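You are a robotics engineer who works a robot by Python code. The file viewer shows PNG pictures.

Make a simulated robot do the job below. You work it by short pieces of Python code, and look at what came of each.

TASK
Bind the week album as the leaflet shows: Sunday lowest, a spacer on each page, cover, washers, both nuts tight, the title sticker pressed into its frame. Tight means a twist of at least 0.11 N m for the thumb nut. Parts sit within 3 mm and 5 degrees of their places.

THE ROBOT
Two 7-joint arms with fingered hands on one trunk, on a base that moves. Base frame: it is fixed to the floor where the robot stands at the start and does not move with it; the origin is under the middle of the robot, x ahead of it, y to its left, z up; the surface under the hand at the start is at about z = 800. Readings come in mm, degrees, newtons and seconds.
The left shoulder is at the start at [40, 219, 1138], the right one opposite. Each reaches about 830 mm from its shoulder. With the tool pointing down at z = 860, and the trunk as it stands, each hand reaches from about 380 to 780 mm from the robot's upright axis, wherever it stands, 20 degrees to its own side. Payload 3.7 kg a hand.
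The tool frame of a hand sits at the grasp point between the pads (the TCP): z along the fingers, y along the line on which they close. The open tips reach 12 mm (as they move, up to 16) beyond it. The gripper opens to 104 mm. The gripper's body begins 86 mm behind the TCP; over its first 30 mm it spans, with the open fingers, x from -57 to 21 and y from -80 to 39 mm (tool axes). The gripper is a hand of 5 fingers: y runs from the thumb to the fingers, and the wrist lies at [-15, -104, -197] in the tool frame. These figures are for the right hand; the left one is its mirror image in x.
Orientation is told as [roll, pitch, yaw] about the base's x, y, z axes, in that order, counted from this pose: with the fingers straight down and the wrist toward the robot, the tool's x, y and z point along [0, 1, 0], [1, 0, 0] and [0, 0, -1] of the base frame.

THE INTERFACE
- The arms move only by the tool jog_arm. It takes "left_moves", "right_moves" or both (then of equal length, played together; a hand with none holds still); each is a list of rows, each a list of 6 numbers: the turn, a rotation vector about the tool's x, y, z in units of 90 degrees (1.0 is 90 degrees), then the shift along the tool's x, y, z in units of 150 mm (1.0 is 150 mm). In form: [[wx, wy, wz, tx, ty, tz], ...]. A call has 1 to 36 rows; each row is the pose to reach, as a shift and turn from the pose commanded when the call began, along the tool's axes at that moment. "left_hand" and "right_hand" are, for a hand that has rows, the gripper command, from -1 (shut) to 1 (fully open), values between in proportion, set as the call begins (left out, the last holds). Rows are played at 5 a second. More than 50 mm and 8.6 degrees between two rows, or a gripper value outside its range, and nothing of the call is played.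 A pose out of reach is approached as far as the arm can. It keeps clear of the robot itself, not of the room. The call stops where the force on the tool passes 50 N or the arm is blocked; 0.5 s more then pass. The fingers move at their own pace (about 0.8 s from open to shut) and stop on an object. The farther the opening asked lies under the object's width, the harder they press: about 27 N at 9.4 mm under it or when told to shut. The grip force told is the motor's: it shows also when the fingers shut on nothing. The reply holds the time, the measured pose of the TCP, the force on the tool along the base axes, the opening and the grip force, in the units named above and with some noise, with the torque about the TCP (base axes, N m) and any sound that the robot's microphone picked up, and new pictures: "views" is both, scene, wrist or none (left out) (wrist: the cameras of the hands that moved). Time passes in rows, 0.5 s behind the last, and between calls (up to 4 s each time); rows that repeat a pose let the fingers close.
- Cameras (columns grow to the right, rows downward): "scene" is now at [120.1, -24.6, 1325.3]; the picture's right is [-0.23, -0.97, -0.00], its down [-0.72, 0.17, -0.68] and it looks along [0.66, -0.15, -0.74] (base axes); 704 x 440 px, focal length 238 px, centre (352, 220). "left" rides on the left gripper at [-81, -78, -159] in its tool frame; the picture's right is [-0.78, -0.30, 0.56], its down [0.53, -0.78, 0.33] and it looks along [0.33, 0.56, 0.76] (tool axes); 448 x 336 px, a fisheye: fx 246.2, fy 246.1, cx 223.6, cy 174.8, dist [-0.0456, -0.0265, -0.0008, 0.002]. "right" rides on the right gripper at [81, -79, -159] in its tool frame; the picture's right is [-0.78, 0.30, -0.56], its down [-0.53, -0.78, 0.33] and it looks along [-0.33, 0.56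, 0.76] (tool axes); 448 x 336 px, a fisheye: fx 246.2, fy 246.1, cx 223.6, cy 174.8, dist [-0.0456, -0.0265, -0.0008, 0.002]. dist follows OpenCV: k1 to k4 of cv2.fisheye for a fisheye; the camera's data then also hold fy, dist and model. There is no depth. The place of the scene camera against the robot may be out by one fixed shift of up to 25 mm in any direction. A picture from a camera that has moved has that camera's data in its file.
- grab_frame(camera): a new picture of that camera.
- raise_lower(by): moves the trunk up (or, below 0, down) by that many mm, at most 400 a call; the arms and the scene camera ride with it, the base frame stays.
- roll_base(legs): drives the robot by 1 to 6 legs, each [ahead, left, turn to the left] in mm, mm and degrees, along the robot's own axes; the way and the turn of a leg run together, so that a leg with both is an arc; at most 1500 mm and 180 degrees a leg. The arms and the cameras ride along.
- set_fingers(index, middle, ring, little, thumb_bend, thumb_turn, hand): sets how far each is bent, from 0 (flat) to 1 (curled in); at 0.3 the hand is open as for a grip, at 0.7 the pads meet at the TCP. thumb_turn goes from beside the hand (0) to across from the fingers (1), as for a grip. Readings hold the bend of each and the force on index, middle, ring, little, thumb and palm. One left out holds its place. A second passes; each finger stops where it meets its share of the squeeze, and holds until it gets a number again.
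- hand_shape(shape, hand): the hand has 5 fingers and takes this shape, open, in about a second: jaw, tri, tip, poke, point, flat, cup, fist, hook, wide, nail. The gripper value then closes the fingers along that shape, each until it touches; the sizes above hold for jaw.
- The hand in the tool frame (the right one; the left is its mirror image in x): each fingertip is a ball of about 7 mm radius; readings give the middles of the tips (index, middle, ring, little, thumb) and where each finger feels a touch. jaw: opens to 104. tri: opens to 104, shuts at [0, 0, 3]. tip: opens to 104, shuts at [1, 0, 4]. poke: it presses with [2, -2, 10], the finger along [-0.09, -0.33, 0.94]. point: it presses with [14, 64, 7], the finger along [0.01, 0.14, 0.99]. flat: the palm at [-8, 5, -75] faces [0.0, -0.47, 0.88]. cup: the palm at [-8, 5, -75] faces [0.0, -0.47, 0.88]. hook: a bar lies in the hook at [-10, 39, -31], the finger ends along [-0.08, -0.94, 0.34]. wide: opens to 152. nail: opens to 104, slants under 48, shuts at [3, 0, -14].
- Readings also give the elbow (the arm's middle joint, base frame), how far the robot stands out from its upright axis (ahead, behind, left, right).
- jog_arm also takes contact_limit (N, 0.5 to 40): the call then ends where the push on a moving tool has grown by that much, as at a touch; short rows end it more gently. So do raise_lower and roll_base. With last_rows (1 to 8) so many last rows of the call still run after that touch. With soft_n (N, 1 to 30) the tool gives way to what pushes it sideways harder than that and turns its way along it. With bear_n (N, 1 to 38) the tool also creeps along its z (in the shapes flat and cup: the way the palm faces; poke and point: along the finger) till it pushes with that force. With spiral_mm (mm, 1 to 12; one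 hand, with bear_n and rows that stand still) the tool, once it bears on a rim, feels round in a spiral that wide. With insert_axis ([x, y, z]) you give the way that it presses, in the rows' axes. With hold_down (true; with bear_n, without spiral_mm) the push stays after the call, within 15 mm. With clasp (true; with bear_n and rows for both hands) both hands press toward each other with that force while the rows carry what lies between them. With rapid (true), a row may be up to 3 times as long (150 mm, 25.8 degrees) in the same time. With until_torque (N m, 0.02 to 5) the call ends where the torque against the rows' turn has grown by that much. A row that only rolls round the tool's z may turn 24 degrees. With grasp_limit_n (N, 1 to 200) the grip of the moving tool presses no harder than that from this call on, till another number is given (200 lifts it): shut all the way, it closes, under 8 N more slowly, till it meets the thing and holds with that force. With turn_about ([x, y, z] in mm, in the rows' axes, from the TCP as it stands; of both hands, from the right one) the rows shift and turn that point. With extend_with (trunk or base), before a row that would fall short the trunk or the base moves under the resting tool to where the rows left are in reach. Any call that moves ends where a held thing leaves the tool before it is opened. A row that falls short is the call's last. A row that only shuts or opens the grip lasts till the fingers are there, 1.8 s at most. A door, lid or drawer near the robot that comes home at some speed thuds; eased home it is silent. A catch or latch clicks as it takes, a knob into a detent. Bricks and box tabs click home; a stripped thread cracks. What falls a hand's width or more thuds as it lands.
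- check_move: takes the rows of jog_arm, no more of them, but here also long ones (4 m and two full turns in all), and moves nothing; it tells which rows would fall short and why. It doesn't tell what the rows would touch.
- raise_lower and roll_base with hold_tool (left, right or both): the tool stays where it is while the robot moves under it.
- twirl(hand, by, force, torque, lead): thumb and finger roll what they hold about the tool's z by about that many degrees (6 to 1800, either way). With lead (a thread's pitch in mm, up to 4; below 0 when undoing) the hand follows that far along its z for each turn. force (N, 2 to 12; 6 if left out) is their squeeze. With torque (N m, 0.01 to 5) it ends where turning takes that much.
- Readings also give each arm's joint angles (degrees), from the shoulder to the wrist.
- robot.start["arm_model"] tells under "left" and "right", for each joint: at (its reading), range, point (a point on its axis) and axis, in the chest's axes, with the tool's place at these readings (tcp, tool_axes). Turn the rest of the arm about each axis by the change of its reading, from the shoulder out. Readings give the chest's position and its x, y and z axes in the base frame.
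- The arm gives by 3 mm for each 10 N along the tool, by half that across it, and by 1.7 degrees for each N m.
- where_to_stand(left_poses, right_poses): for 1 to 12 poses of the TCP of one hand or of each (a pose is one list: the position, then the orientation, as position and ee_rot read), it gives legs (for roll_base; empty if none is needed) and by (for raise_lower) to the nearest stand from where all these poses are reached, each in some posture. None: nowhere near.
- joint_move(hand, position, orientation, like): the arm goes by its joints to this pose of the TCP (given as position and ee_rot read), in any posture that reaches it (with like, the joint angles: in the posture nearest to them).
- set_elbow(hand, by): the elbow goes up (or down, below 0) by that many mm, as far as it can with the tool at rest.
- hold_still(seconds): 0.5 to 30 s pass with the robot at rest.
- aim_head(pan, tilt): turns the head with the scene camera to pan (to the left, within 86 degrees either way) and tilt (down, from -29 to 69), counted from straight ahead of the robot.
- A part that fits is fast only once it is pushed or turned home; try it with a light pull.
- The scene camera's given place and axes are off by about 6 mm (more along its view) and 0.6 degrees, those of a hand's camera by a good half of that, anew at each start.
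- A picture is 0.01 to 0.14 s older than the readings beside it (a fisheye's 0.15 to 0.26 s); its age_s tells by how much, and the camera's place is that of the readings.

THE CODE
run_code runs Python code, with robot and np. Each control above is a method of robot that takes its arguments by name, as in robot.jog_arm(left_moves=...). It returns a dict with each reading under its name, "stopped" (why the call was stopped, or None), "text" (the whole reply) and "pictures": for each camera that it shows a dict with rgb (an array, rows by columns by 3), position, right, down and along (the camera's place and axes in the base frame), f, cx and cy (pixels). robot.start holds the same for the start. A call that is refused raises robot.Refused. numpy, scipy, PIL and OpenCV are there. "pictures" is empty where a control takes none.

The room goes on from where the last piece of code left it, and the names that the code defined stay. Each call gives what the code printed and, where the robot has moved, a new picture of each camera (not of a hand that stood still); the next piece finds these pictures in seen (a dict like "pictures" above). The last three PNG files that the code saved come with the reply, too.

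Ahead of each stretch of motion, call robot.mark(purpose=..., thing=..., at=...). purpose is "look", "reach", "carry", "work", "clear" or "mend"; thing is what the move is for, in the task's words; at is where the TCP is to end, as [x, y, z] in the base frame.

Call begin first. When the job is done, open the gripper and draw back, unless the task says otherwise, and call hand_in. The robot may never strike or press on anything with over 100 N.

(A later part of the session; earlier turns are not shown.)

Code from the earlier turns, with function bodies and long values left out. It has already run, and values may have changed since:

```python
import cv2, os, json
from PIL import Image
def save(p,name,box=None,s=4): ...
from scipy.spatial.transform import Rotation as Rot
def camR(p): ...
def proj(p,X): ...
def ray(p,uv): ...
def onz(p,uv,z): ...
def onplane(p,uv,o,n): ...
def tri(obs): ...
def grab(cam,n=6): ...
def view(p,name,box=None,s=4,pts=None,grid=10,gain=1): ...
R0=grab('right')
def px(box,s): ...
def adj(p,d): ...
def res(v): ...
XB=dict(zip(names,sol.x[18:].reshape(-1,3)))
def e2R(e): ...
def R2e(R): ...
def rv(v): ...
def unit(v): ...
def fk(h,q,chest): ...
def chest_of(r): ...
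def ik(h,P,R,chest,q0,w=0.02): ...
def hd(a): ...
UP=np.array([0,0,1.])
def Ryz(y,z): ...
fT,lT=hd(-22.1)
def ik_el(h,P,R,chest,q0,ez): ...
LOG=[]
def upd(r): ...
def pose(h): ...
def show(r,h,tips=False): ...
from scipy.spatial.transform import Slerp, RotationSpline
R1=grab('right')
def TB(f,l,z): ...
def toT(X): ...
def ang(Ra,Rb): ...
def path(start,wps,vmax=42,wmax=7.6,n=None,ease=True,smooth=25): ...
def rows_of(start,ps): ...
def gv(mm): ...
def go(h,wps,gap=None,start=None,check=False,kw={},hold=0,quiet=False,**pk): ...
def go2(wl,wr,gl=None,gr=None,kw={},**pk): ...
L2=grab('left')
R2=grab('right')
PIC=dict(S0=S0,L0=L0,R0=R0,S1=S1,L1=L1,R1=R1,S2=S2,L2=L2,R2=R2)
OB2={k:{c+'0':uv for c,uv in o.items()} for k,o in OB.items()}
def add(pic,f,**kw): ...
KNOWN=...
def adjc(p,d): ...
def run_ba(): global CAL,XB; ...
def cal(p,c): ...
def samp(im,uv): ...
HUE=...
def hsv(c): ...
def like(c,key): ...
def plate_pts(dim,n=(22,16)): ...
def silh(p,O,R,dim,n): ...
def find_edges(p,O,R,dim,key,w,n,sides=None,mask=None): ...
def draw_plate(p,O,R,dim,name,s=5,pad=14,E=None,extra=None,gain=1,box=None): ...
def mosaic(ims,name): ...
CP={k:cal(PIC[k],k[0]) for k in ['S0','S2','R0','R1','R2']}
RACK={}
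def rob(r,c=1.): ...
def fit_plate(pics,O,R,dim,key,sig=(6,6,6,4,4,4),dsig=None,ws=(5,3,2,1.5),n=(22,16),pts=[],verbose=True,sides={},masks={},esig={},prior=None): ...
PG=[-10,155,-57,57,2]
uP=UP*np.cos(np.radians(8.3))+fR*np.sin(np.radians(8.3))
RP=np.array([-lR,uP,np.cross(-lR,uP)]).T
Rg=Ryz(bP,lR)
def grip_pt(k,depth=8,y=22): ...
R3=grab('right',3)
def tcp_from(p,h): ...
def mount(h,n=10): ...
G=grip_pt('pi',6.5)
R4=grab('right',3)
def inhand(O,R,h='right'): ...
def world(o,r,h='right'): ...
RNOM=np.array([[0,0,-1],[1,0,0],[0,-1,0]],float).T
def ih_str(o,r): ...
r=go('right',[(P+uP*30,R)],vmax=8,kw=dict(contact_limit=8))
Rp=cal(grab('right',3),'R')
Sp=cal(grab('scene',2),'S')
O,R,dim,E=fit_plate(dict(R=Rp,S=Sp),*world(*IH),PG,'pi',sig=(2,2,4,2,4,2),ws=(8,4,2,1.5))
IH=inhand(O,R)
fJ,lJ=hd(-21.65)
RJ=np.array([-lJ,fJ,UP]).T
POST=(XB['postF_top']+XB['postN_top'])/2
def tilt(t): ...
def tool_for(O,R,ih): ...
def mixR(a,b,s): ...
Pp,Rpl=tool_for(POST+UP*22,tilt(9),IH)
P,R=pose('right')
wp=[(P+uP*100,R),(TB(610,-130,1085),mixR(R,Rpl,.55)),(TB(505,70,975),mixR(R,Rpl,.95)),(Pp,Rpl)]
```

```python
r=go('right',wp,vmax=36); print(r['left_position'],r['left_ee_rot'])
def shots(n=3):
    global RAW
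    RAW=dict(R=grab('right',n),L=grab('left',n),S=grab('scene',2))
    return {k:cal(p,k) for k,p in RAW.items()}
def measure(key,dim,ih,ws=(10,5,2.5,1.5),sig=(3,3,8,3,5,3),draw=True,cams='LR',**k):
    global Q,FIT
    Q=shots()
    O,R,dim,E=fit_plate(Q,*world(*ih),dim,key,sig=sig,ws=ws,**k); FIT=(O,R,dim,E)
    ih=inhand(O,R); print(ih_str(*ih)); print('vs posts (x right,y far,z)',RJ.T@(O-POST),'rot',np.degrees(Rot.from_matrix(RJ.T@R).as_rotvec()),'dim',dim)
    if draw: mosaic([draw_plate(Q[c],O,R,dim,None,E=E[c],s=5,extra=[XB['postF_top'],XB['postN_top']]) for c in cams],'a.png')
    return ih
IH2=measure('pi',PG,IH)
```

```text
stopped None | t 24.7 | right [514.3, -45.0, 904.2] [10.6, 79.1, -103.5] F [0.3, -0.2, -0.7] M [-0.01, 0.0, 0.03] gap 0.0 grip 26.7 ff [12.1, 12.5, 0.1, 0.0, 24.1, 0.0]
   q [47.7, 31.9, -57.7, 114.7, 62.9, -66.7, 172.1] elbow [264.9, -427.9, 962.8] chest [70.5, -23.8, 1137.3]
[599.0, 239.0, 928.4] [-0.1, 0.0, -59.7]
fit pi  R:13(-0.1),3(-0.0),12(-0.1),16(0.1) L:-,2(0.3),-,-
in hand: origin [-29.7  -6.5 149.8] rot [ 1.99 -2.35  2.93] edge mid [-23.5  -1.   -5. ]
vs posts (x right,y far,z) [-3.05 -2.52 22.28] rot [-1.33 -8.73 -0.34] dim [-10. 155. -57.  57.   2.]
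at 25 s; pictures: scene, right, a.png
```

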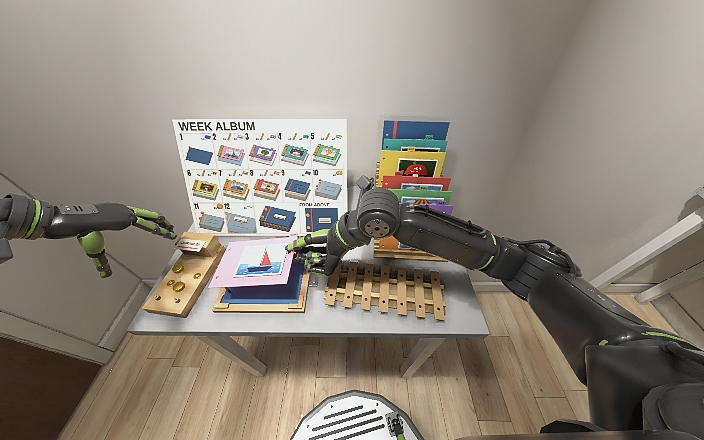

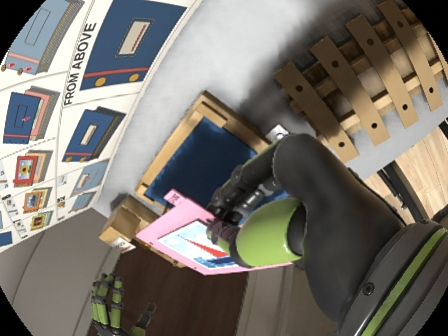

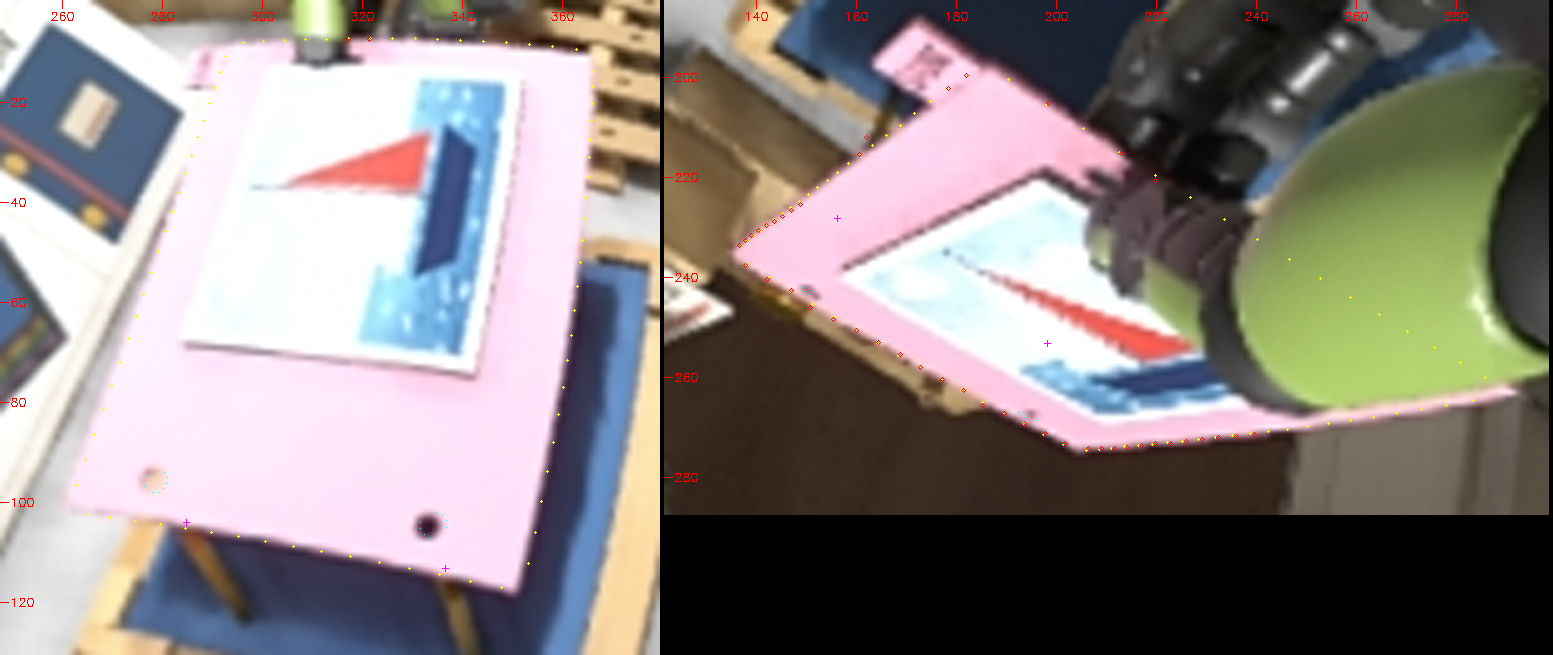

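```python
def chroma(c): c=np.asarray(c,float)+8; return c/c.sum(-1,keepdims=True)
def find_edges(p,O,R,dim,key,w,n,sides=None,mask=None):
    im=p['rgb'].astype(np.float32); u,nn,back,I=silh(p,O,R,dim,n)
    A,D,N,_=plate_pts(dim,n); ui=proj(p,(A-N*min(5,(dim[1]-dim[0])/4,(dim[3]-dim[2])/4))@R.T+O)
    ok=(ui[:,0]>0)&(ui[:,0]<im.shape[1])&(ui[:,1]>0)&(ui[:,1]<im.shape[0]); cs=samp(im,ui[ok])
    if len(cs)<4: return []
    if key in HUE:
        h=hsv(cs); m=(np.abs((h[:,0]-HUE[key][0]+180)%360-180)<HUE[key][1]+22)&(h[:,1]>.07)&(h[:,2]>.15)
        if m.sum()<4: return []
        cs=cs[m]
    ref=np.median(cs,0); cr=chroma(ref); sat=np.linalg.norm(cr-1/3)
    ts=np.arange(-w-3,w+3.01,.25); pr=samp(im,u[:,None]+ts[None,:,None]*nn[:,None]); out=[]
    dv=chroma(pr)-1/3; rv_=(cr-1/3)/max(sat,1e-6); al_=dv@rv_; pe=np.linalg.norm(dv-al_[...,None]*rv_,axis=-1)
    lk=(al_>.45*sat)&(pe<.012+.35*al_)&(al_<3*sat+.03)&(pr.sum(-1)>.35*ref.sum())
    if key=='wh': lk=like(pr,'wh')
    for i in range(len(u)):
        if sides is not None and I[i] not in sides: continue
        if not(3<u[i,0]<im.shape[1]-4 and 3<u[i,1]<im.shape[0]-4): continue
        if mask is not None and mask[int(u[i,1]),int(u[i,0])]: continue
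        g=np.linalg.norm(pr[i,4:]-pr[i,:-4],axis=1); g=np.r_[0,0,g,0,0]; best=None
        for j in range(12,len(ts)-12):
            if g[j]>=g[j-1] and g[j]>=g[j+1] and g[j]>8 and lk[i,j-10:j-5].mean()>.7 and (key in('sp','wh') or lk[i,j+7:j+12].mean()<.5):
                sc_=g[j]/(1+(ts[j]/w)**2)
                if best is None or sc_>best[0]: best=(sc_,j)
        if best is None: continue
        j=best[1]; ci=pr[i,j-8:j-5].mean(0); co=pr[i,j+6:j+9].mean(0); d=co-ci
        if d@d<15**2: continue
        al=np.clip((pr[i,j-6:j+7]-ci)@d/(d@d),0,1); off=ts[j-6]-.125+.25*(1-al).sum()
        out.append((i,u[i]+off*nn[i],nn[i],back[i]))
    return out
def blob(p,uv,rad,it=4):
    """centre of a spot that differs from its surround"""
    im=p['rgb'].astype(np.float32); uv=np.array(uv,float); g=np.arange(-rad-1.5,rad+1.51,.25); gx,gy=np.meshgrid(g,g); rr=np.hypot(gx,gy)
    for i in range(it):
        c=samp(im,np.stack([uv[0]+gx,uv[1]+gy],-1)); bg=np.median(c[(rr>rad+.7)&(rr<rad+1.5)],0)
        d=np.linalg.norm(c-bg,axis=-1)*(rr<rad+1); top=np.percentile(d[rr<rad],75); w=np.clip(d/top*2-.5,0,1)
        uv=uv+[(w*gx).sum()/w.sum(),(w*gy).sum()/w.sum()]
    return uv,np.sqrt(w.sum()/16/np.pi),top
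O,R=FIT[:2]
hp=[blob(Q['L'],proj(Q['L'],O+R@[0,y,0])[0],3.2) for y in (35,-35)]; print(hp)
pts=[('L',(0,y,-.7),h[0],.15) for y,h in zip((35,-35),hp)]
O,R,dim,E=fit_plate(Q,O,R,PG,'pi',sig=(3,3,3,3,3,3),dsig=[1,2,2,2,.2],ws=(4,2.5,1.5),pts=pts)
print(ih_str(*inhand(O,R)),dim,RJ.T@(O-POST),np.degrees(Rot.from_matrix(RJ.T@R).as_rotvec()))
print([proj(Q['L'],O+R@a)[0]-uv for _,a,uv,_ in pts])
mosaic([draw_plate(Q[c],O,R,dim,None,E=E[c],s=4) for c in 'LRS'],'a.png')
for nm,p,lg in [('R2',R2,None)]: pass
P,Rt=pose('right'); print(Rt.T@(RAW['R']['position']-P), np.degrees(Rot.from_matrix(Rt.T@camR(RAW['R'])).as_rotvec()))
for p,l in [(R0,robot.start),(R1,LOG[1]),(R2,LOG[3]),(R3,LOG[4]),(R4,LOG[6])]:
    Rt=e2R(l['right_ee_rot']); print(Rt.T@(p['position']-l['right_position']),np.degrees(Rot.from_matrix(Rt.T@camR(p)).as_rotvec()))
view(L2,'b.png',(275,95,355,145),14,pts=proj(cal(L2,'L'),[XB[k] for k in ['postF_top','postN_top','postF_base','postN_base']]))
```

```text
[(array([277.8 ,  95.24]), np.float32(2.6137137), np.float32(63.1146)), (array([333.04, 104.82]), np.float32(2.5311134), np.float32(256.89465))]
fit pi  R:19(0.1),4(0.2),15(-0.2),16(0.1) L:12(-0.1),5(2.0),21(0.1),15(-0.1) S:16(-0.0),11(-0.2),22(-0.2),15(1.5)
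in hand: origin [-28.3  -6.8 149.7] rot [ 1.65 -1.72  2.3 ] edge mid [-23.7  -2.3  -5.2] [ -9.56 158.19 -57.43  56.76   2.  ] [-2.99 -1.07 22.64] [-0.65 -9.08 -0.92]
[array([-0.01,  0.07]), array([ 0.03, -0.09])]
[  80.97  -78.88 -160.46] [-38.61  38.56 143.56]
[  80.78  -80.05 -158.08] [-38.63  38.65 143.48]
[  81.17  -78.6  -159.62] [-38.69  38.35 143.55]
[  81.7   -79.52 -160.27] [-38.73  38.44 143.54]
[  81.3   -78.36 -159.16] [-38.65  38.4  143.69]
[  81.42  -79.5  -160.08] [-38.65  38.5  143.66]
at 25 s; pictures: a.png, b.png
```

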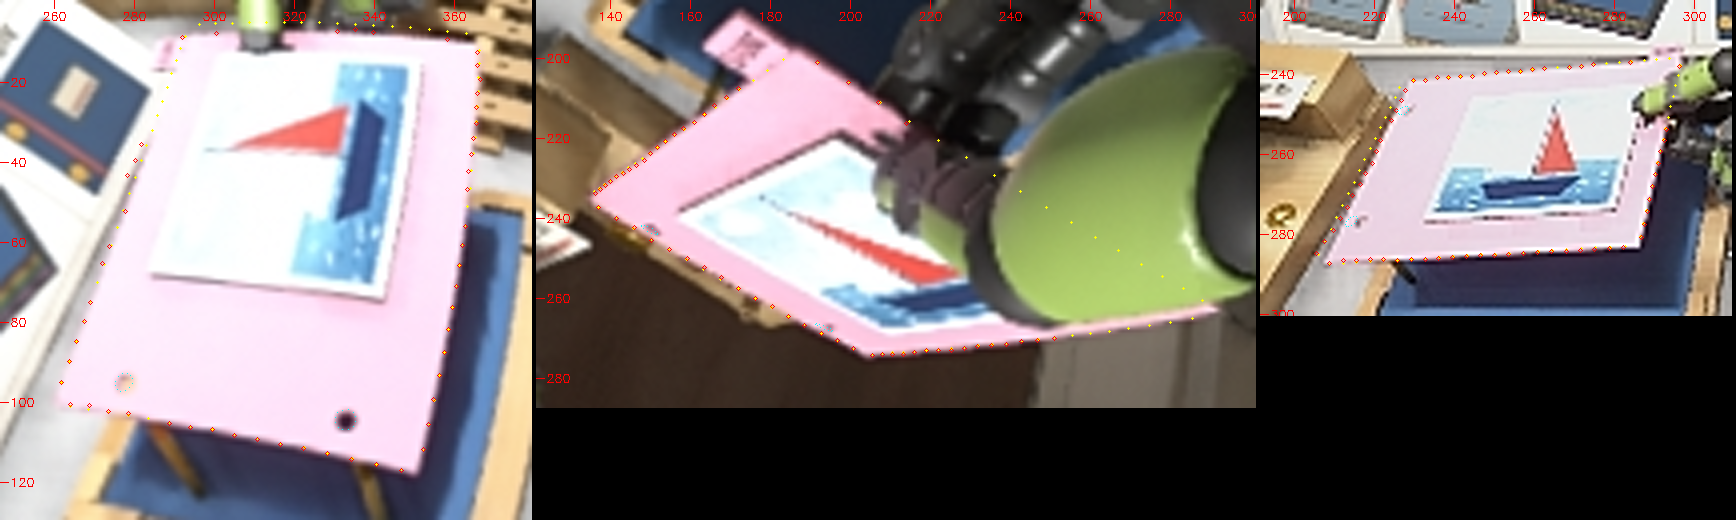

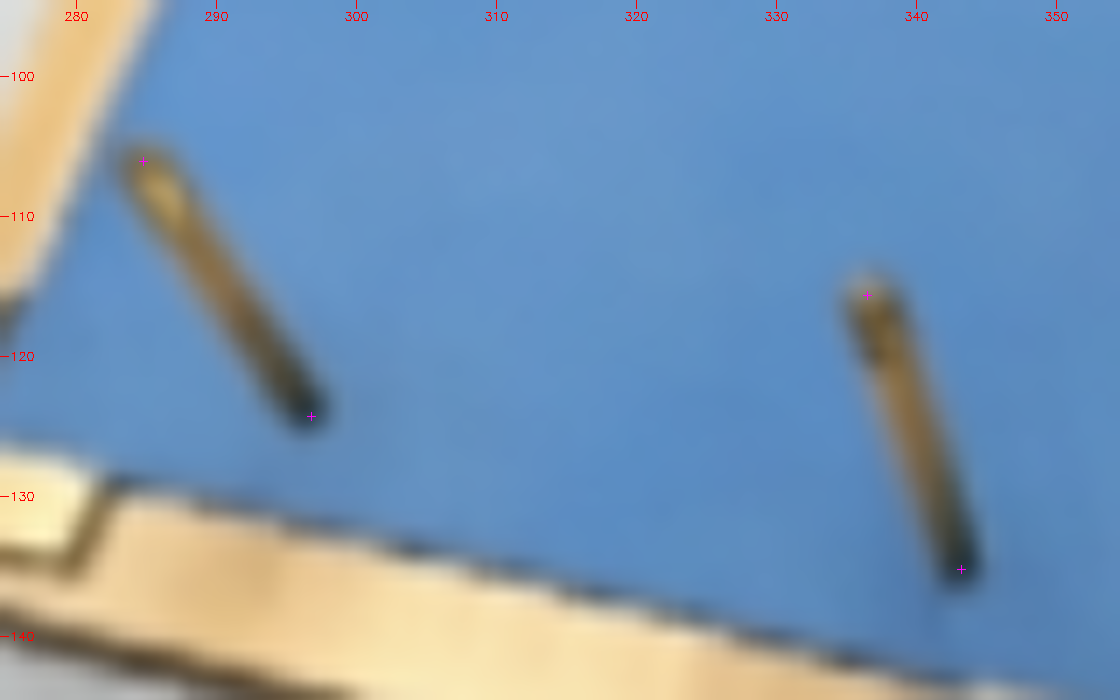

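```python
PIC.update(R5=RAW['R'],L5=RAW['L'],S5=RAW['S'],R3=R3)
def adjc(p,d):
    q=dict(p); R=camR(p); q['position']=p['position']+R@d[:3]; q['right'],q['down'],q['along']=(R@rv(d[3:6])).T
    if len(d)>6:
        q['f']=p['f']*(1+d[6]/100)
        if 'fy' in p: q['fy']=p['fy']*(1+d[6]/100)
    return q
def patch(p,C,ex,ey,half,step):
    g=np.arange(-half,half+1e-6,step); gx,gy=np.meshgrid(g,g); X=C+gx[...,None]*ex+gy[...,None]*ey
    uv=proj(p,X.reshape(-1,3)).reshape(len(g),len(g),2); H,W=p['rgb'].shape[:2]
    if uv[...,0].min()<1 or uv[...,0].max()>W-2 or uv[...,1].min()<1 or uv[...,1].max()>H-2: return None,None
    if ((C-p['position'])@p['along'])<0: return None,None
    J=np.c_[proj(p,C+ex)[0]-proj(p,C)[0],proj(p,C+ey)[0]-proj(p,C)[0]]; sv=np.linalg.svd(J)[1]
    return cv2.remap(p['rgb'].astype(np.float32),uv[...,0].astype(np.float32),uv[...,1].astype(np.float32),cv2.INTER_CUBIC),1/sv[1]
def match_plane(tag,cents,ex,ey,half,srch,step,maxres,thr=.9,blur=1.5):
    cp={k:cal(p,k[0]) for k,p in PIC.items()}; n=0
    for ci,C in enumerate(cents):
        ps={k:patch(p,C,ex,ey,half+srch,step) for k,p in cp.items()}
        ps={k:(cv2.GaussianBlur(v[0],(0,0),blur/step),v[1]) for k,v in ps.items() if v[0] is not None and v[1]<maxres}
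        if len(ps)<3: continue
        m=int(round(srch/step)); best={}
        for ref in sorted(ps,key=lambda k:ps[k][1])[:3]:
            T=ps[ref][0][m:-m,m:-m]; obs={}
            gxx=np.gradient(T.mean(-1)); M=np.array([[(a*b).mean() for a in gxx] for b in gxx]); ev=np.linalg.eigvalsh(M)
            if ev[0]<.2*ev[1] or ev[0]<.05: continue
            for k,(im,_) in ps.items():
                c=cv2.matchTemplate(im,T,cv2.TM_CCOEFF_NORMED); j,i=np.unravel_index(c.argmax(),c.shape)
                if c[j,i]<thr or not(0<i<2*m and 0<j<2*m): continue
                gr=np.array([c[j,i+1]-c[j,i-1],c[j+1,i]-c[j-1,i]])/2; xy=(c[j+1,i+1]+c[j-1,i-1]-c[j+1,i-1]-c[j-1,i+1])/4
                Hs=np.array([[c[j,i+1]+c[j,i-1]-2*c[j,i],xy],[xy,c[j+1,i]+c[j-1,i]-2*c[j,i]]]); d=-np.linalg.solve(Hs,gr)
                if np.abs(d).max()>1: continue
                obs[k]=proj(cp[k],C+ex*(i+d[0]-m)*step+ey*(j+d[1]-m)*step)[0]
            if len(obs)>len(best): best=obs
        if len(best)>=3: AUTO[f'{tag}{ci}']=best; XB[f'{tag}{ci}']=C; n+=1
    print(tag,n,{k:sum(k in o for t,o in AUTO.items() if t.startswith(tag)) for k in PIC})
AUTO={}
eu=XB['leaf_wash']-XB['leaf_BR']; eu=unit(eu-lT*(eu@lT))
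match_plane('LF',[XB['leaf_BR']+lT*a+eu*b for a in range(35,400,34) for b in range(30,280,34)],-lT,eu,22,8,1.,5.,thr=.88,blur=2.2)
match_plane('FL',[TB(f,l,0) for f in range(250,850,90) for l in range(-1200,900,110)],-lT,fT,70,24,3.,14.,thr=.85,blur=5)
cp={k:cal(p,k[0]) for k,p in PIC.items()}
for i in range(7):
    for s in 'FN':
        k=f'sp{i}{s}'
        for c in ['S0','S1','S2','R0','R1','R5','L0','L1']:
            p=cp[c]; uv=proj(p,XB[k])[0]; H,W=p['rgb'].shape[:2]
            if not(6<uv[0]<W-6 and 6<uv[1]<H-6): continue
            rad=np.linalg.norm(proj(p,XB[k]+3*p['right'])[0]-uv); u2,ra_,top=blob(p,uv,rad+.5,8)
            bg=samp(p['rgb'].astype(float),u2+[rad+2,0])
            if np.linalg.norm(u2-uv)<2.5 and top>40 and like(bg[None],'sp')[0]: AUTO.setdefault(k,{})[c]=u2
print({k:list(v) for k,v in AUTO.items() if k.startswith('sp')})
```

```text
LF 77 {'S0': 73, 'L0': 77, 'R0': 44, 'S1': 70, 'L1': 54, 'R1': 30, 'S2': 77, 'L2': 47, 'R2': 0, 'R5': 16, 'L5': 47, 'S5': 76, 'R3': 0}
FL 39 {'S0': 22, 'L0': 0, 'R0': 3, 'S1': 37, 'L1': 0, 'R1': 5, 'S2': 38, 'L2': 0, 'R2': 0, 'R5': 0, 'L5': 0, 'S5': 33, 'R3': 0}
Traceback (most recent call last):
  File "code22", line 49, in <module>
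    bg=samp(p['rgb'].astype(float),u2+[rad+2,0])
  File "code15", line 7, in samp
    return np.stack([map_coordinates(im[...,c],[uv[...,1],uv[...,0]],order=1,mode='nearest') for c in range(3)],-1)
                     ~~~~~~~~~~~~~~~^^^^^^^^^^^^^^^^^^^^^^^^^^^^^^^^^^^^^^^^^^^^^^^^^^^^^^^^
RuntimeError: input and output rank must be > 0
at 25 s; pictures: none, as the robot has not moved
```

```python
def spacer_obs(cs):
    for i in range(7):
        for s in 'FN':
            k=f'sp{i}{s}'
            for c in cs:
                p=cal(PIC[c],c[0]); uv=proj(p,XB[k])[0]; H,W=p['rgb'].shape[:2]
                if not(6<uv[0]<W-6 and 6<uv[1]<H-6): continue
                rad=np.linalg.norm(proj(p,XB[k]+3*p['right'])[0]-uv); u2,ra_,top=blob(p,uv,rad+.5,8)
                if not np.isfinite(u2).all(): continue
                bg=samp(p['rgb'].astype(float),(u2+[rad+1.5,0])[None])
                if np.linalg.norm(u2-uv)<2.5 and top>30 and like(bg,'sp')[0]: AUTO.setdefault(k,{})[c]=u2
spacer_obs(['S0','S1','S2','R0','R1','R5','L0','L1'])
print({k:list(v) for k,v in AUTO.items() if k.startswith('sp')})
from scipy.sparse import lil_matrix
def run_ba2(psig=(.5,.07),fsig=.5):
    global CAL,DP
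    obs={k:{c:(uv,.5) for c,uv in o.items()} for k,o in OB2.items() if k not in AUTO and not k.endswith(('_TL','_TR'))}
    obs.update({k:{c:(uv,.2) for c,uv in o.items()} for k,o in AUTO.items()})
    names=list(obs); pn=list(PIC); X0=np.array([XB[k] for k in names]); n0=21+6*len(pn)+5
    idx={c:[i for i,k in enumerate(names) if c in obs[k]] for c in pn}
    UV={c:np.array([obs[names[i]][c][0] for i in idx[c]]) for c in pn}; SG={c:np.array([obs[names[i]][c][1] for i in idx[c]]) for c in pn}
    grp=lambda pre:[i for i,k in enumerate(names) if k.startswith(pre)]
    iL,iF,iS,iB=grp('LF'),grp('FL'),grp('sp'),grp('back'); nl=np.cross(-lT,eu)
    def cam(v,c): return adjc(adjc(PIC[c],v[7*'SLR'.index(c[0]):][:7]),v[21+6*pn.index(c):][:6])
    def parts(v):
        X=v[n0:].reshape(-1,3); r=[];dep=[]; ex=v[n0-5:n0]
        for c in pn:
            if idx[c]: r.append(rob(((proj(cam(v,c),X[idx[c]])-UV[c])/SG[c][:,None]).ravel(),1.5)); dep.append(np.repeat(idx[c],2))
        for c,Xk,uv,s in KNOWN: r.append((proj(cam(v,c),Xk)[0]-uv)/s); dep.append([-1,-1])
        pr=np.r_[v[0:3]/12,v[3:6]/.45,v[6]/fsig,v[7:10]/2.5,v[10:13]/.3,v[13]/fsig,v[14:17]/2.5,v[17:20]/.3,v[20]/fsig,(v[21:n0-5].reshape(-1,6)/np.repeat(psig,3)).ravel()]
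        r.append(pr); dep.append([-1]*len(pr))
        d=X[iL]-XL0; r.append((d@nl-ex[0]-ex[1]*(d@lT)/100-ex[2]*(d@eu)/100)/.2); dep.append(iL)
        r.append(X[iF,2]/1.); dep.append(iF); r.append((X[iS,2]-817-ex[3])/.15); dep.append(iS); r.append((X[iB,2]-815-ex[4])/.4); dep.append(iB)
        return r,dep
    XL0=XB['leaf_BR'].copy()
    v0=np.r_[np.concatenate([np.r_[CAL[c],0][:7] for c in 'SLR']),np.zeros(n0-21),X0.ravel()]
    f=lambda v:np.concatenate(parts(v)[0]); dep=np.concatenate(parts(v0)[1]).astype(int)
    v=v0.copy()
    for it in range(25):
        r0=f(v); J=np.zeros((len(r0),len(v)))
        for j in range(n0): d=v.copy(); d[j]+=1e-4; J[:,j]=(f(d)-r0)/1e-4
        for a in range(3):
            d=v.copy(); d[n0+a::3]+=1e-4; g=(f(d)-r0)/1e-4; m=dep>=0; J[np.where(m)[0],n0+3*dep[m]+a]=g[m]
        H=J.T@J+1e-4*np.eye(len(v)); st=-np.linalg.solve(H,J.T@r0); a=1
        while (f(v+a*st)**2).sum()>(r0**2).sum() and a>.01: a/=2
        v=v+a*st
    sd=np.sqrt(np.diag(np.linalg.inv(H)))
    CAL={c:v[7*i:7*i+7] for i,c in enumerate('SLR')}; DP={c:v[21+6*i:27+6*i] for i,c in enumerate(pn)}
    XB.update(zip(names,v[n0:].reshape(-1,3)))
    print('rms',np.sqrt((f(v)**2).mean()))
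    for i,c in enumerate('SLR'): print(c,CAL[c],'sd',sd[7*i:7*i+7])
    for c in pn: print(c,len(idx[c]),DP[c],np.sqrt(((proj(cam(v,c),v[n0:].reshape(-1,3)[idx[c]])-UV[c])**2).mean()).round(2) if idx[c] else '')
run_ba2()
for k in ['postF_top','postN_top','postF_base','postN_base','sp0F','sp0N','sp6F','sp6N','back_NL','back_FR']: print(k,toT(XB[k]))
```

```text
{'sp0F': ['S0', 'S1', 'S2', 'R0', 'R1', 'L0', 'L1'], 'sp0N': ['S0', 'S1', 'S2', 'R0', 'R1', 'L0', 'L1'], 'sp1F': ['S0', 'S1', 'S2', 'R0', 'R1', 'L0', 'L1'], 'sp1N': ['S0', 'S1', 'S2', 'R0', 'R1', 'L0', 'L1'], 'sp2F': ['S0', 'S1', 'S2', 'R0', 'R1', 'L1'], 'sp2N': ['S0', 'S1', 'S2', 'R0', 'R1', 'L1'], 'sp3F': ['S0', 'S1', 'S2', 'R0', 'R1', 'L1'], 'sp3N': ['S0', 'S1', 'S2', 'R0', 'R1', 'L1'], 'sp4F': ['S0', 'S1', 'S2', 'R0', 'R1'], 'sp4N': ['S0', 'S1', 'S2', 'R0', 'R1'], 'sp5F': ['S0', 'S1', 'S2', 'R0', 'R1'], 'sp5N': ['S0', 'S1', 'S2', 'R0', 'R1'], 'sp6F': ['S0', 'S1', 'S2', 'R0', 'R1'], 'sp6N': ['S0', 'S1', 'S2', 'R0', 'R1']}
rms 0.4630247982867012
S [-3.89  2.29  4.69 -0.01 -0.17  0.1  -0.04] sd [0.87 0.92 1.67 0.09 0.08 0.07 0.25]
L [ 0.51  1.68 -5.58  0.19 -0.02 -0.11  0.08] sd [0.61 0.64 0.92 0.07 0.08 0.07 0.13]
R [ 1.   -1.17  3.91  0.28  0.03 -0.3  -0.25] sd [0.61 0.59 0.76 0.08 0.09 0.08 0.11]
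S0 140 [ 0.14 -0.06  0.45  0.    0.01 -0.01] 0.31
L0 97 [-0.14  0.29 -0.93 -0.04  0.02 -0.02] 0.11
R0 92 [-0.07 -0.01 -0.37  0.01  0.01  0.03] 0.22
S1 121 [-0.11  0.09 -0.21  0.01  0.01 -0.  ] 0.19
L1 62 [ 0.72 -0.05  0.56 -0.    0.02  0.02] 0.11
R1 49 [ 0.07  0.31 -0.07 -0.02 -0.05 -0.06] 0.11
S2 138 [-0.02  0.05 -0.2  -0.   -0.    0.01] 0.07
L2 65 [-0.26  0.26  0.45 -0.03 -0.02 -0.  ] 0.13
R2 0 [ 0.27 -0.2   0.02  0.01  0.02 -0.  ] 
R5 16 [-0.23 -0.15  0.58  0.01  0.02  0.02] 0.12
L5 47 [-0.3  -0.43 -0.31  0.08 -0.03 -0.01] 0.06
S5 109 [-0.02 -0.07 -0.03 -0.01 -0.02  0.01] 0.32
R3 0 [0. 0. 0. 0. 0. 0.] 
postF_top [506.38 297.49 859.32]
postN_top [436.47 297.57 860.58]
postF_base [506.42 297.37 813.15]
postN_base [436.62 296.5  812.12]
sp0F [501.74  58.48 817.55]
sp0N [432.29  67.   817.55]
sp6F [ 473.19 -173.42  817.57]
sp6N [ 403.71 -164.85  817.57]
back_NL [410.91 308.22 816.01]
back_FR [544.61 140.72 815.88]
at 25 s; pictures: none, as the robot has not moved
```

```python
def calp(c): return adjc(cal(PIC[c],c[0]),DP.get(c,np.zeros(6)))
Q={k:calp(k+'5') for k in 'RLS'}
for c in 'LS':
    print([blob(Q[c],proj(Q[c],O+R@[0,y,0])[0],3.2 if c=='L' else 1.6) for y in (35,-35)])
O,R,dim,E=fit_plate(Q,O,R,PG,'pi',sig=(3,3,3,3,3,3),dsig=[1,2,2,2,.2],ws=(4,2.5,1.5),pts=pts)
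print(ih_str(*inhand(O,R)),dim,RJ.T@(O-POST),np.degrees(Rot.from_matrix(RJ.T@R).as_rotvec()))
print([proj(Q['L'],O+R@a)[0]-uv for _,a,uv,_ in pts])
a=view(Q['R'],None,(130,0,448,200),3,gain=1.5,grid=20,pts=proj(Q['R'],[XB[k] for k in XB if k.startswith(('sp','back'))]))
mosaic([a,draw_plate(Q['S'],O,R,dim,None,E=E['S'],s=6)],'a.png')
```

```text
[(array([277.8 ,  95.24]), np.float32(2.6136568), np.float32(63.117844)), (array([333.04, 104.82]), np.float32(2.5311139), np.float32(256.8944))]
[(array([226.91, 248.84]), np.float32(2.2178683), np.float32(28.814295)), (array([216.55, 276.89]), np.float32(1.3546195), np.float32(95.0317))]
fit pi  R:19(0.0),5(0.3),14(-0.2),16(-0.0) L:13(0.0),8(0.3),22(-0.2),15(-0.2) S:19(-0.0),11(-0.4),22(0.3),16(0.6)
in hand: origin [-28.5  -6.8 147.5] rot [ 1.79 -1.79  1.8 ] edge mid [-23.7  -1.9  -7.3] [ -9.57 155.38 -57.54  57.18   1.92] [-0.84 -1.38 22.99] [-0.15 -8.96 -0.79]
[array([0.17, 0.19]), array([-0.13, -0.16])]
at 25 s; pictures: a.png
```

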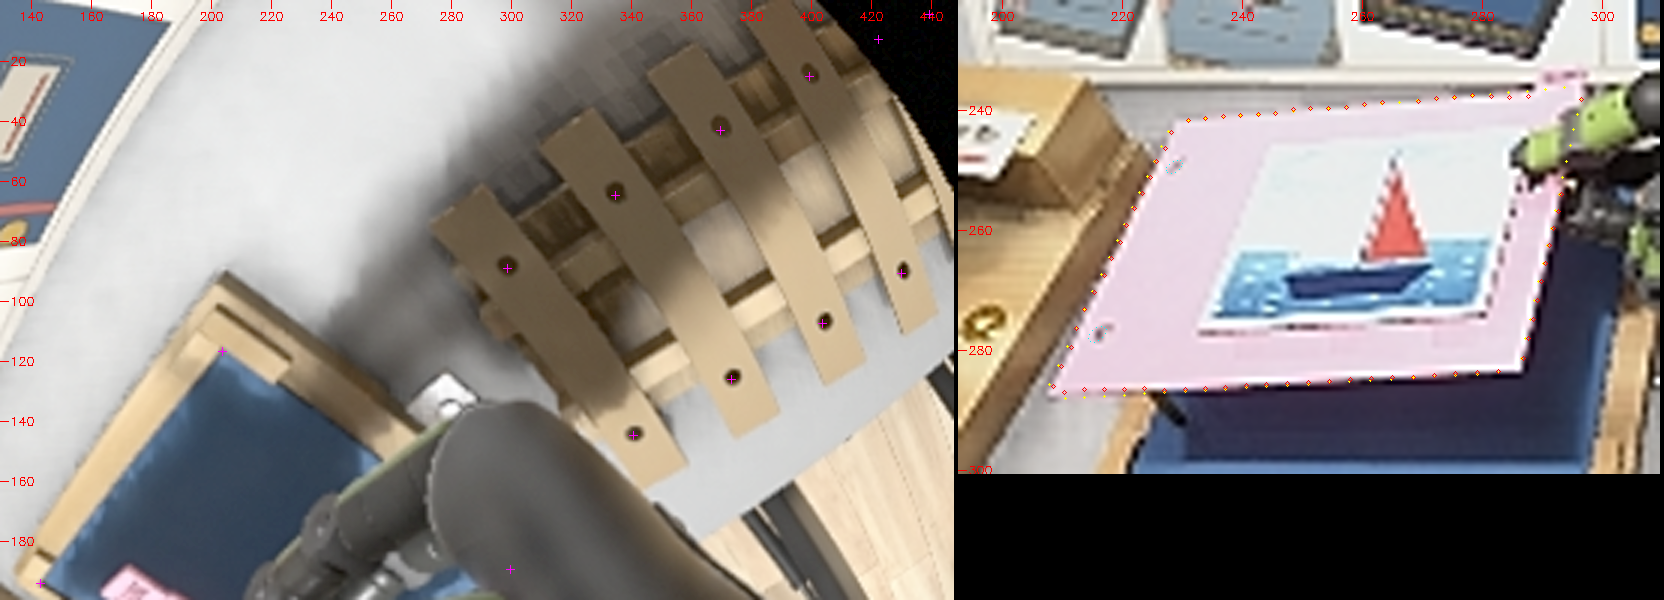

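```python
spacer_obs(['R5']); print([k for k,v in AUTO.items() if 'R5' in v and k.startswith('sp')])
for nm,y,h,ru in [('hF',35,hp[0],(150.3,243.0)),('hN',-35,hp[1],(194.5,267.2))]:
    XB[nm]=O+R@[0,y,0]; AUTO[nm]={'L5':h[0],'R5':blob(Q['R'],ru,1.8)[0]}; print(AUTO[nm])
AUTO['hN']['S5']=np.array([216.55,276.89])
run_ba2()
def post_profile(p,B,zs):
    im=p['rgb'].astype(np.float32); out=[]
    for z in zs:
        X=np.r_[B[:2],z]; u=proj(p,X)[0]; t=unit(proj(p,X+UP)[0]-u); nn=np.array([t[1],-t[0]]); ts=np.arange(-5,5.01,.25)
        c=samp(im,u+ts[:,None]*nn); b=chroma(c); a=(c[:,2]-c[:,0]); bg=np.r_[a[:4],a[-4:]].mean()
        al=np.clip((bg-a)/(bg-a.min()),0,1); side=unit(np.cross(UP,X-p['position'])); k=(proj(p,X+side)[0]-u)@nn
        out.append((z,(al*ts).sum()/al.sum()/k,al.sum()*.25/abs(k),bg-a.min()))
    return np.array(out),side
for k in ['postF','postN']:
    o,side=post_profile(calp('L2'),XB[k+'_top'],np.arange(812,868,4)); print(k,toT(XB[k+'_top']),toT(XB[k+'_base']),toT(side)); print(o.T)
```

```text
['sp0F', 'sp0N', 'sp1F', 'sp1N', 'sp2F', 'sp2N', 'sp3F', 'sp3N']
{'L5': array([277.8 ,  95.24]), 'R5': array([149.17, 245.33])}
{'L5': array([333.04, 104.82]), 'R5': array([193.89, 269.31])}
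rms 0.4785346294520364
S [-3.13  2.18  4.25 -0.03 -0.24  0.09  0.08] sd [0.8  0.83 1.63 0.08 0.07 0.07 0.24]
L [ 0.98  1.65 -5.56  0.17 -0.07 -0.12  0.07] sd [0.59 0.63 0.9  0.07 0.08 0.07 0.13]
R [ 1.68 -0.93  4.32  0.32 -0.1  -0.32 -0.16] sd [0.54 0.51 0.72 0.07 0.07 0.07 0.1 ]
S0 140 [ 0.24 -0.01  0.34  0.01  0.01 -0.01] 0.31
L0 97 [-0.09  0.34 -1.01 -0.04  0.02 -0.03] 0.11
R0 92 [ 0.06  0.07 -0.51  0.02  0.03  0.01] 0.22
S1 121 [-0.13  0.07 -0.18  0.01  0.01 -0.  ] 0.19
L1 62 [ 0.76  0.    0.57 -0.02  0.01  0.01] 0.11
R1 49 [ 0.11  0.26 -0.11 -0.   -0.03 -0.08] 0.1
S2 138 [-0.04  0.04 -0.17 -0.   -0.    0.01] 0.07
L2 65 [-0.26  0.19  0.44 -0.02 -0.02  0.  ] 0.13
R2 0 [ 0.18 -0.2   0.02  0.01  0.01 -0.  ] 
R5 26 [-0.28 -0.16  0.77 -0.01 -0.02  0.05] 0.13
L5 49 [-0.38 -0.47 -0.23  0.09 -0.01  0.  ] 0.21
S5 110 [-0.08 -0.1   0.03 -0.01 -0.02  0.01] 0.35
R3 0 [0. 0. 0. 0. 0. 0.] 
postF [506.19 297.39 859.25] [506.23 297.29 813.11] [ 0.64  0.77 -0.  ]
[[812.   816.   820.   824.   828.   832.   836.   840.   844.   848.   852.   856.   860.   864.  ]
 [ -0.03  -0.02   0.09   0.1    0.15   0.14   0.17   0.22   0.17   0.19   0.19   0.17   1.01   5.07]
 [  5.75   5.67   5.67   5.64   5.61   5.63   5.58   5.48   5.51   5.56   5.48   5.49   5.13   2.24]
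 [ 39.2   78.97 101.06 109.42 118.4  131.11 141.39 152.14 151.17 156.83 169.1  162.02  85.97  86.48]]
postN [436.31 297.43 860.47] [436.46 296.38 812.05] [ 0.83  0.55 -0.  ]
[[812.   816.   820.   824.   828.   832.   836.   840.   844.   848.   852.   856.   860.   864.  ]
 [ -0.21  -0.27  -0.28  -0.25  -0.27  -0.33  -0.39  -0.43  -0.43  -0.48  -0.54  -0.46  -0.41  -0.45]
 [  5.37   5.38   5.26   5.38   5.32   5.35   5.4    5.37   5.15   5.24   5.04   5.1    4.96   4.48]
 [ 49.68  79.29  96.99 107.32 120.34 131.17 141.51 148.54 158.32 154.25 152.53 146.66 117.07  39.61]]
at 25 s; pictures: none, as the robot has not moved
```

```python
def darkspot(p,uv,r=2.2):
    im=p['rgb'].astype(np.float32); g=np.arange(-r,r+.01,.25); gx,gy=np.meshgrid(g,g); uv=np.array(uv,float)
    for i in range(4):
        c=samp(im,np.stack([uv[0]+gx,uv[1]+gy],-1)).sum(-1); m=np.hypot(gx,gy)<r; w=np.clip(np.percentile(c[m],70)-c,0,None)*m; w=np.clip(w-w.max()*.3,0,None)
        uv=uv+[(w*gx).sum()/w.sum(),(w*gy).sum()/w.sum()]
    return uv
AUTO['hF']['R5']=darkspot(Q['R'],(150.3,242.8),1.8); AUTO['hN']['R5']=darkspot(Q['R'],(194.5,267.2),1.6); print(AUTO['hF'],AUTO['hN'])
run_ba2()
Q={k:calp(k+'5') for k in 'RLS'}
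PG=[-10,155,-57.3,57.3,2]
O,R,dim,E=fit_plate(Q,O,R,PG,'pi',sig=(3,3,3,3,3,3),dsig=[1,2,2,2,.2],ws=(2.5,1.5),pts=pts)
print(ih_str(*inhand(O,R)),dim); print(toT(XB['hF']),toT(XB['hN']),toT(O+R@[0,35,0]),toT(O+R@[0,-35,0]))
# post axes: from the close left view at the known cover height
def post_axis(p,B):
    B=B.copy()
    for i in range(2):
        o,side=post_profile(p,B,np.arange(824,853,2)); B=B+side*o[:,1].mean()
    return B,side
for k in ['postF','postN']:
    B0=(XB[k+'_top']+XB[k+'_base'])/2; print(k,toT(B0),toT(post_axis(calp('L2'),B0)[0]),toT(post_axis(calp('L0'),B0)[0]))
    for c in ['L1','R0','S2','S1','S0']:
        o,side=post_profile(calp(c),B0,np.arange(818,832,2)); print('  ',c,toT(side),o[:,1].mean().round(2))
```

```text
{'L5': array([277.8 ,  95.24]), 'R5': array([150.55, 242.78])} {'L5': array([333.04, 104.82]), 'R5': array([193.73, 269.72]), 'S5': array([216.55, 276.89])}
rms 0.47525419343443337
S [-3.11  2.19  4.27 -0.03 -0.24  0.09  0.07] sd [0.8  0.83 1.63 0.08 0.07 0.07 0.24]
L [ 0.97  1.66 -5.54  0.17 -0.07 -0.12  0.07] sd [0.59 0.63 0.9  0.07 0.08 0.07 0.13]
R [ 1.69 -0.92  4.32  0.32 -0.1  -0.32 -0.16] sd [0.54 0.51 0.72 0.07 0.07 0.07 0.1 ]
S0 140 [ 0.24 -0.    0.34  0.01  0.01 -0.01] 0.31
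L0 97 [-0.09  0.34 -1.01 -0.05  0.02 -0.03] 0.11
R0 92 [ 0.06  0.07 -0.51  0.02  0.03  0.01] 0.22
S1 121 [-0.13  0.07 -0.18  0.01  0.01 -0.  ] 0.19
L1 62 [ 0.77  0.    0.57 -0.02  0.01  0.01] 0.11
R1 49 [ 0.11  0.26 -0.11 -0.   -0.03 -0.08] 0.1
S2 138 [-0.04  0.04 -0.18 -0.   -0.    0.01] 0.07
L2 65 [-0.25  0.19  0.43 -0.02 -0.02  0.  ] 0.13
R2 0 [ 0.17 -0.2   0.02  0.01  0.01 -0.  ] 
R5 26 [-0.27 -0.16  0.77 -0.01 -0.02  0.05] 0.13
L5 49 [-0.39 -0.46 -0.22  0.09 -0.01  0.01] 0.1
S5 110 [-0.08 -0.1   0.03 -0.01 -0.02  0.01] 0.36
R3 0 [0. 0. 0. 0. 0. 0.] 
fit pi  R:19(-0.0),5(0.3),14(-0.1),16(-0.1) L:12(0.0),8(0.3),22(-0.2),15(-0.2) S:18(-0.0),11(-0.4),22(0.3),16(0.5)
in hand: origin [-28.6  -6.7 147.4] rot [ 1.79 -1.79  1.7 ] edge mid [-23.8  -1.7  -7.4] [ -9.59 155.31 -57.47  57.16   1.92]
[505.63 298.2  881.64] [434.61 301.28 884.97] [505.24 298.51 882.34] [435.24 298.93 882.33]
postF [506.2  297.34 836.17] [506.32 297.49 836.17] [497.47 302.02 836.17]
   L1 [-1.   -0.07  0.  ] -0.96
   R0 [-0.96  0.27  0.  ] 10.68
   S2 [-0.68  0.74  0.  ] 5.6
   S1 [-0.68  0.74  0.  ] 5.42
   S0 [-0.58  0.82  0.  ] 10.34
postN [436.37 296.91 836.25] [436.23 296.81 836.25] [435.94 296.93 836.25]
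   L1 [-0.92 -0.39  0.  ] -1.99
   R0 [-0.99  0.13  0.  ] 11.06
   S2 [-0.76  0.65  0.  ] 4.18
   S1 [-0.76  0.64  0.  ] 4.16
   S0 [-0.65  0.76  0.  ] 6.15
at 25 s; pictures: none, as the robot has not moved
```

```python
PF=TB(506.3,297.5,860);PN=TB(436.25,296.8,860);POST=(PF+PN)/2; XB['postF_top']=PF;XB['postN_top']=PN
fJ=unit(PF-PN); lJ=np.cross(UP,fJ); RJ=np.array([-lJ,fJ,UP]).T
DPL=(DP['L2']+DP['L5'])/2
def shots(n=3):
    global RAW
    RAW=dict(R=grab('right',n),L=grab('left',n),S=grab('scene',2))
    q={k:cal(p,k) for k,p in RAW.items()}; q['L']=adjc(q['L'],DPL); return q
def measure(key,dim,ih,ws=(8,4,2),sig=(3,3,8,3,5,3),draw=True,cams='LR',holes=True,**k):
    global Q,FIT
    Q=shots()
    O,R,dim,E=fit_plate(Q,*world(*ih),dim,key,sig=sig,ws=ws,verbose=False,esig=dict(S=1.),**k); pts=[]
    if holes:
        for y in (35,-35):
            u=proj(Q['L'],O+R@[0,y,-.7])[0]; b=blob(Q['L'],u,3.2)
            if np.isfinite(b[0]).all() and np.linalg.norm(b[0]-u)<1.8: pts.append(('L',(0,y,-.7),b[0],.2))
    O,R,dim,E=fit_plate(Q,O,R,dim,key,sig=sig,ws=(1.5,),pts=pts,esig=dict(S=1.),**k); FIT=(O,R,dim,E)
    ih=inhand(O,R); print(ih_str(*ih),'hole res',[(proj(Q['L'],O+R@a)[0]-uv).round(2) for _,a,uv,_ in pts])
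    print('vs posts (x right,y far,z) F',RJ.T@(O+R@[0,35,0]-PF),'N',RJ.T@(O+R@[0,-35,0]-PN),'rot',np.degrees(Rot.from_matrix(RJ.T@R).as_rotvec()))
    if draw: postview('a.png')
    return ih
def postview(name,s=9):
    c=proj(Q['L'],POST)[0]
    a=view(Q['L'],None,(c[0]-48,c[1]-22,c[0]+48,c[1]+34),s,grid=0,pts=proj(Q['L'],[PF,PN]))
    if name: Image.fromarray(a).save(name)
    return a
IH=inhand(O,R)
def move_part(ih,d,t,h='right',**k):
    return go(h,[tool_for(POST+RJ@np.array(d,float),tilt(t),ih)],**k)
r=move_part(IH,[0,0,6],5,vmax=8,wmax=2)
IH=measure('pi',PG,IH)
```

```text
stopped None | t 26.2 | right [517.0, -49.3, 878.5] [16.2, 83.0, -97.5] F [0.3, -0.7, 0.2] M [0.0, -0.02, 0.01] gap 0.0 grip 27.1 ff [12.1, 14.0, 0.0, 0.0, 26.1, 0.0]
   q [42.4, 33.4, -57.4, 112.2, 63.0, -58.9, 165.7] elbow [245.0, -434.7, 942.1] chest [70.4, -23.8, 1137.3]
fit pi  R:19(0.4),4(0.3),11(-0.0),16(0.2) L:19(0.5),13(1.0),22(0.3),16(0.1) S:20(-0.3),11(-1.3),21(0.1),16(1.1)
in hand: origin [-24.4  -7.9 149.3] rot [ 2.59  0.36 -3.93] edge mid [-25.1  -0.8  -5.5] hole res [array([ 0.03, -0.13]), array([ 0.28, -0.04])]
vs posts (x right,y far,z) F [-0.17  5.91 11.59] N [-2.65  6.38  4.41] rot [ 5.81 -4.24 -2.25]
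at 26 s; pictures: scene, right, a.png
```

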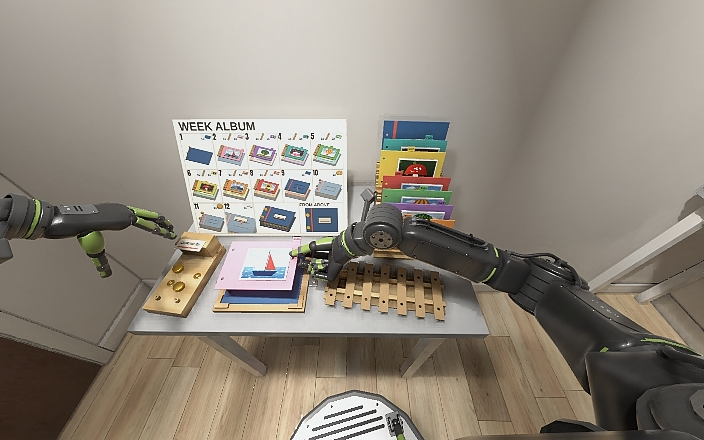

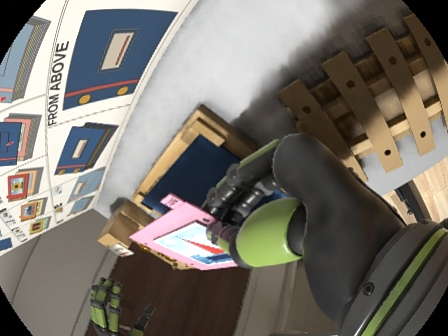

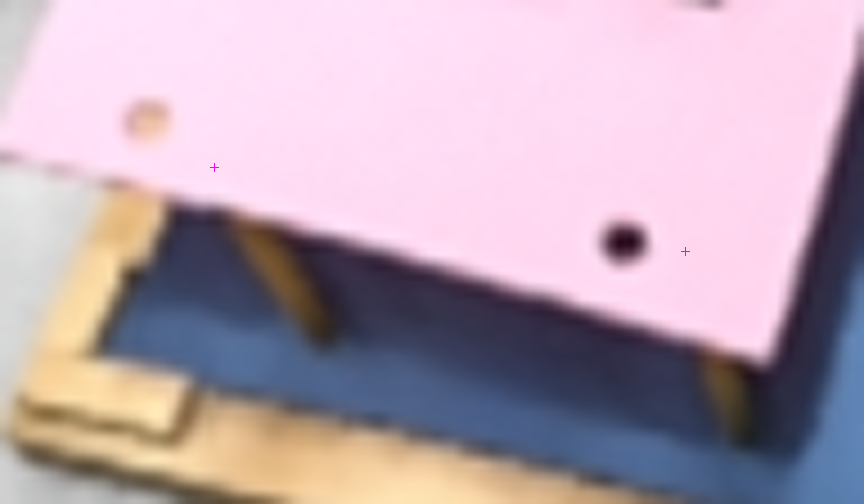

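```python
for l in LOG[-5:]: print(l['clock'],l['right_fingertips'],l['right_finger forces'],l['right_bend'],[k for k in l if 'touch' in k or 'sound' in k])
print(LOG[-1]['text'])
O,R,dim,E=FIT
mosaic([draw_plate(Q[c],O,R,dim,None,E=E[c],s=5) for c in 'LR'],'a.png')
```

```text
16.0 [[9.1, 13.3, 3.6], [-9.3, 12.9, 4.2], [-25.6, -6.7, -55.4], [-36.9, -8.2, -61.5], [0.1, -13.7, 2.6]] [0.1, 1.3, 0.0, 0.1, 0.0, 0.0] [0.66, 0.66, 0.95, 0.96, 0.65, 1.0] ['right_touch']
17.7 [[11.0, 4.0, 3.1], [-9.1, 5.3, 3.0], [-23.2, -7.6, -63.7], [-35.9, -7.3, -68.3], [0.6, -6.2, 1.3]] [13.3, 11.8, 0.1, 0.0, 25.9, 0.0] [0.71, 0.71, 1.0, 1.0, 0.7, 1.0] ['right_touch']
19.4 [[7.0, 5.0, 3.0], [-9.1, 5.3, 3.0], [-25.0, -5.2, -65.0], [-37.2, -4.7, -70.6], [-0.7, -5.3, 1.7]] [11.6, 12.3, 0.1, 0.0, 24.0, 0.0] [0.71, 0.71, 1.0, 1.0, 0.7, 1.0] ['right_touch']
24.7 [[7.0, 5.0, 3.0], [-9.1, 5.3, 3.0], [-25.1, -3.8, -65.2], [-37.2, -4.7, -70.6], [-0.7, -5.3, 1.7]] [12.1, 12.5, 0.1, 0.0, 24.1, 0.0] [0.71, 0.71, 1.0, 1.0, 0.7, 1.0] ['right_touch']
26.2 [[11.4, 4.3, 3.5], [-9.0, 5.4, 3.7], [-25.1, -3.8, -65.2], [-37.2, -4.7, -70.6], [-0.7, -5.3, 1.7]] [12.1, 14.0, 0.0, 0.0, 26.1, 0.0] [0.71, 0.7, 1.0, 1.0, 0.7, 1.0] ['right_touch']
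clock: 26.2
left_position: [599.0, 239.1, 928.4]
left_ee_rot: [-0.1, 0.0, -59.7]
left_force: [-1.4, -0.2, 0.0]
left_moment: [0.01, 0.0, -0.03]
left_finger_gap: 103.5
left_gripper_force: 0.0
left_shape: jaw
left_bend: [0.3, 0.3, 0.3, 0.3, 0.3, 0.97]
left_finger forces: [0.0, 0.0, 0.1, 0.1, 0.0, 0.0]
left_fingertips: [[-5.9, 58.3, 2.3], [11.4, 59.4, 3.9], [27.3, 59.2, -0.1], [42.5, 57.0, -19.3], [0.7, -59.4, 2.1]]
left_joint angles: [53.9, 67.4, -44.5, 94.5, 96.8, -70.5, -32.4]
left_elbow: [295.9, 454.6, 1068.3]
right_position: [517.0, -49.3, 878.5]
right_ee_rot: [16.2, 83.0, -97.5]
right_force: [0.3, -0.7, 0.2]
right_moment: [0.0, -0.02, 0.01]
right_finger_gap: 0.0
right_gripper_force: 27.1
right_shape: tri
right_bend: [0.71, 0.7, 1.0, 1.0, 0.7, 1.0]
right_finger forces: [12.1, 14.0, 0.0, 0.0, 26.1, 0.0]
right_fingertips: [[11.4, 4.3, 3.5], [-9.0, 5.4, 3.7], [-25.1, -3.8, -65.2], [-37.2, -4.7, -70.6], [-0.7, -5.3, 1.7]]
right_touch: [[10.8, -0.3, 3.0], [-8.9, 1.1, 3.6], -, -, [-0.1, -1.1, 1.9]]
right_joint angles: [42.4, 33.4, -57.4, 112.2, 63.0, -58.9, 165.7]
right_elbow: [245.0, -434.7, 942.1]
right joints allow a turn about the tool's z of: [100.0, -110.0]
trunk travel left (down, up): [-375.0, 96.0]
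robot x, y, heading: [63.7, -26.7, -8.3]
stands out: [568.0, 359.0, 578.0, 453.0]
chest position: [70.4, -23.8, 1137.3]
chest axes: [[0.9899, -0.142, -0.0017], [0.142, 0.9899, -0.0012], [0.0018, 0.001, 1.0]]
head pan, tilt: [-13.1, 47.2]
at 26 s; pictures: a.png
```

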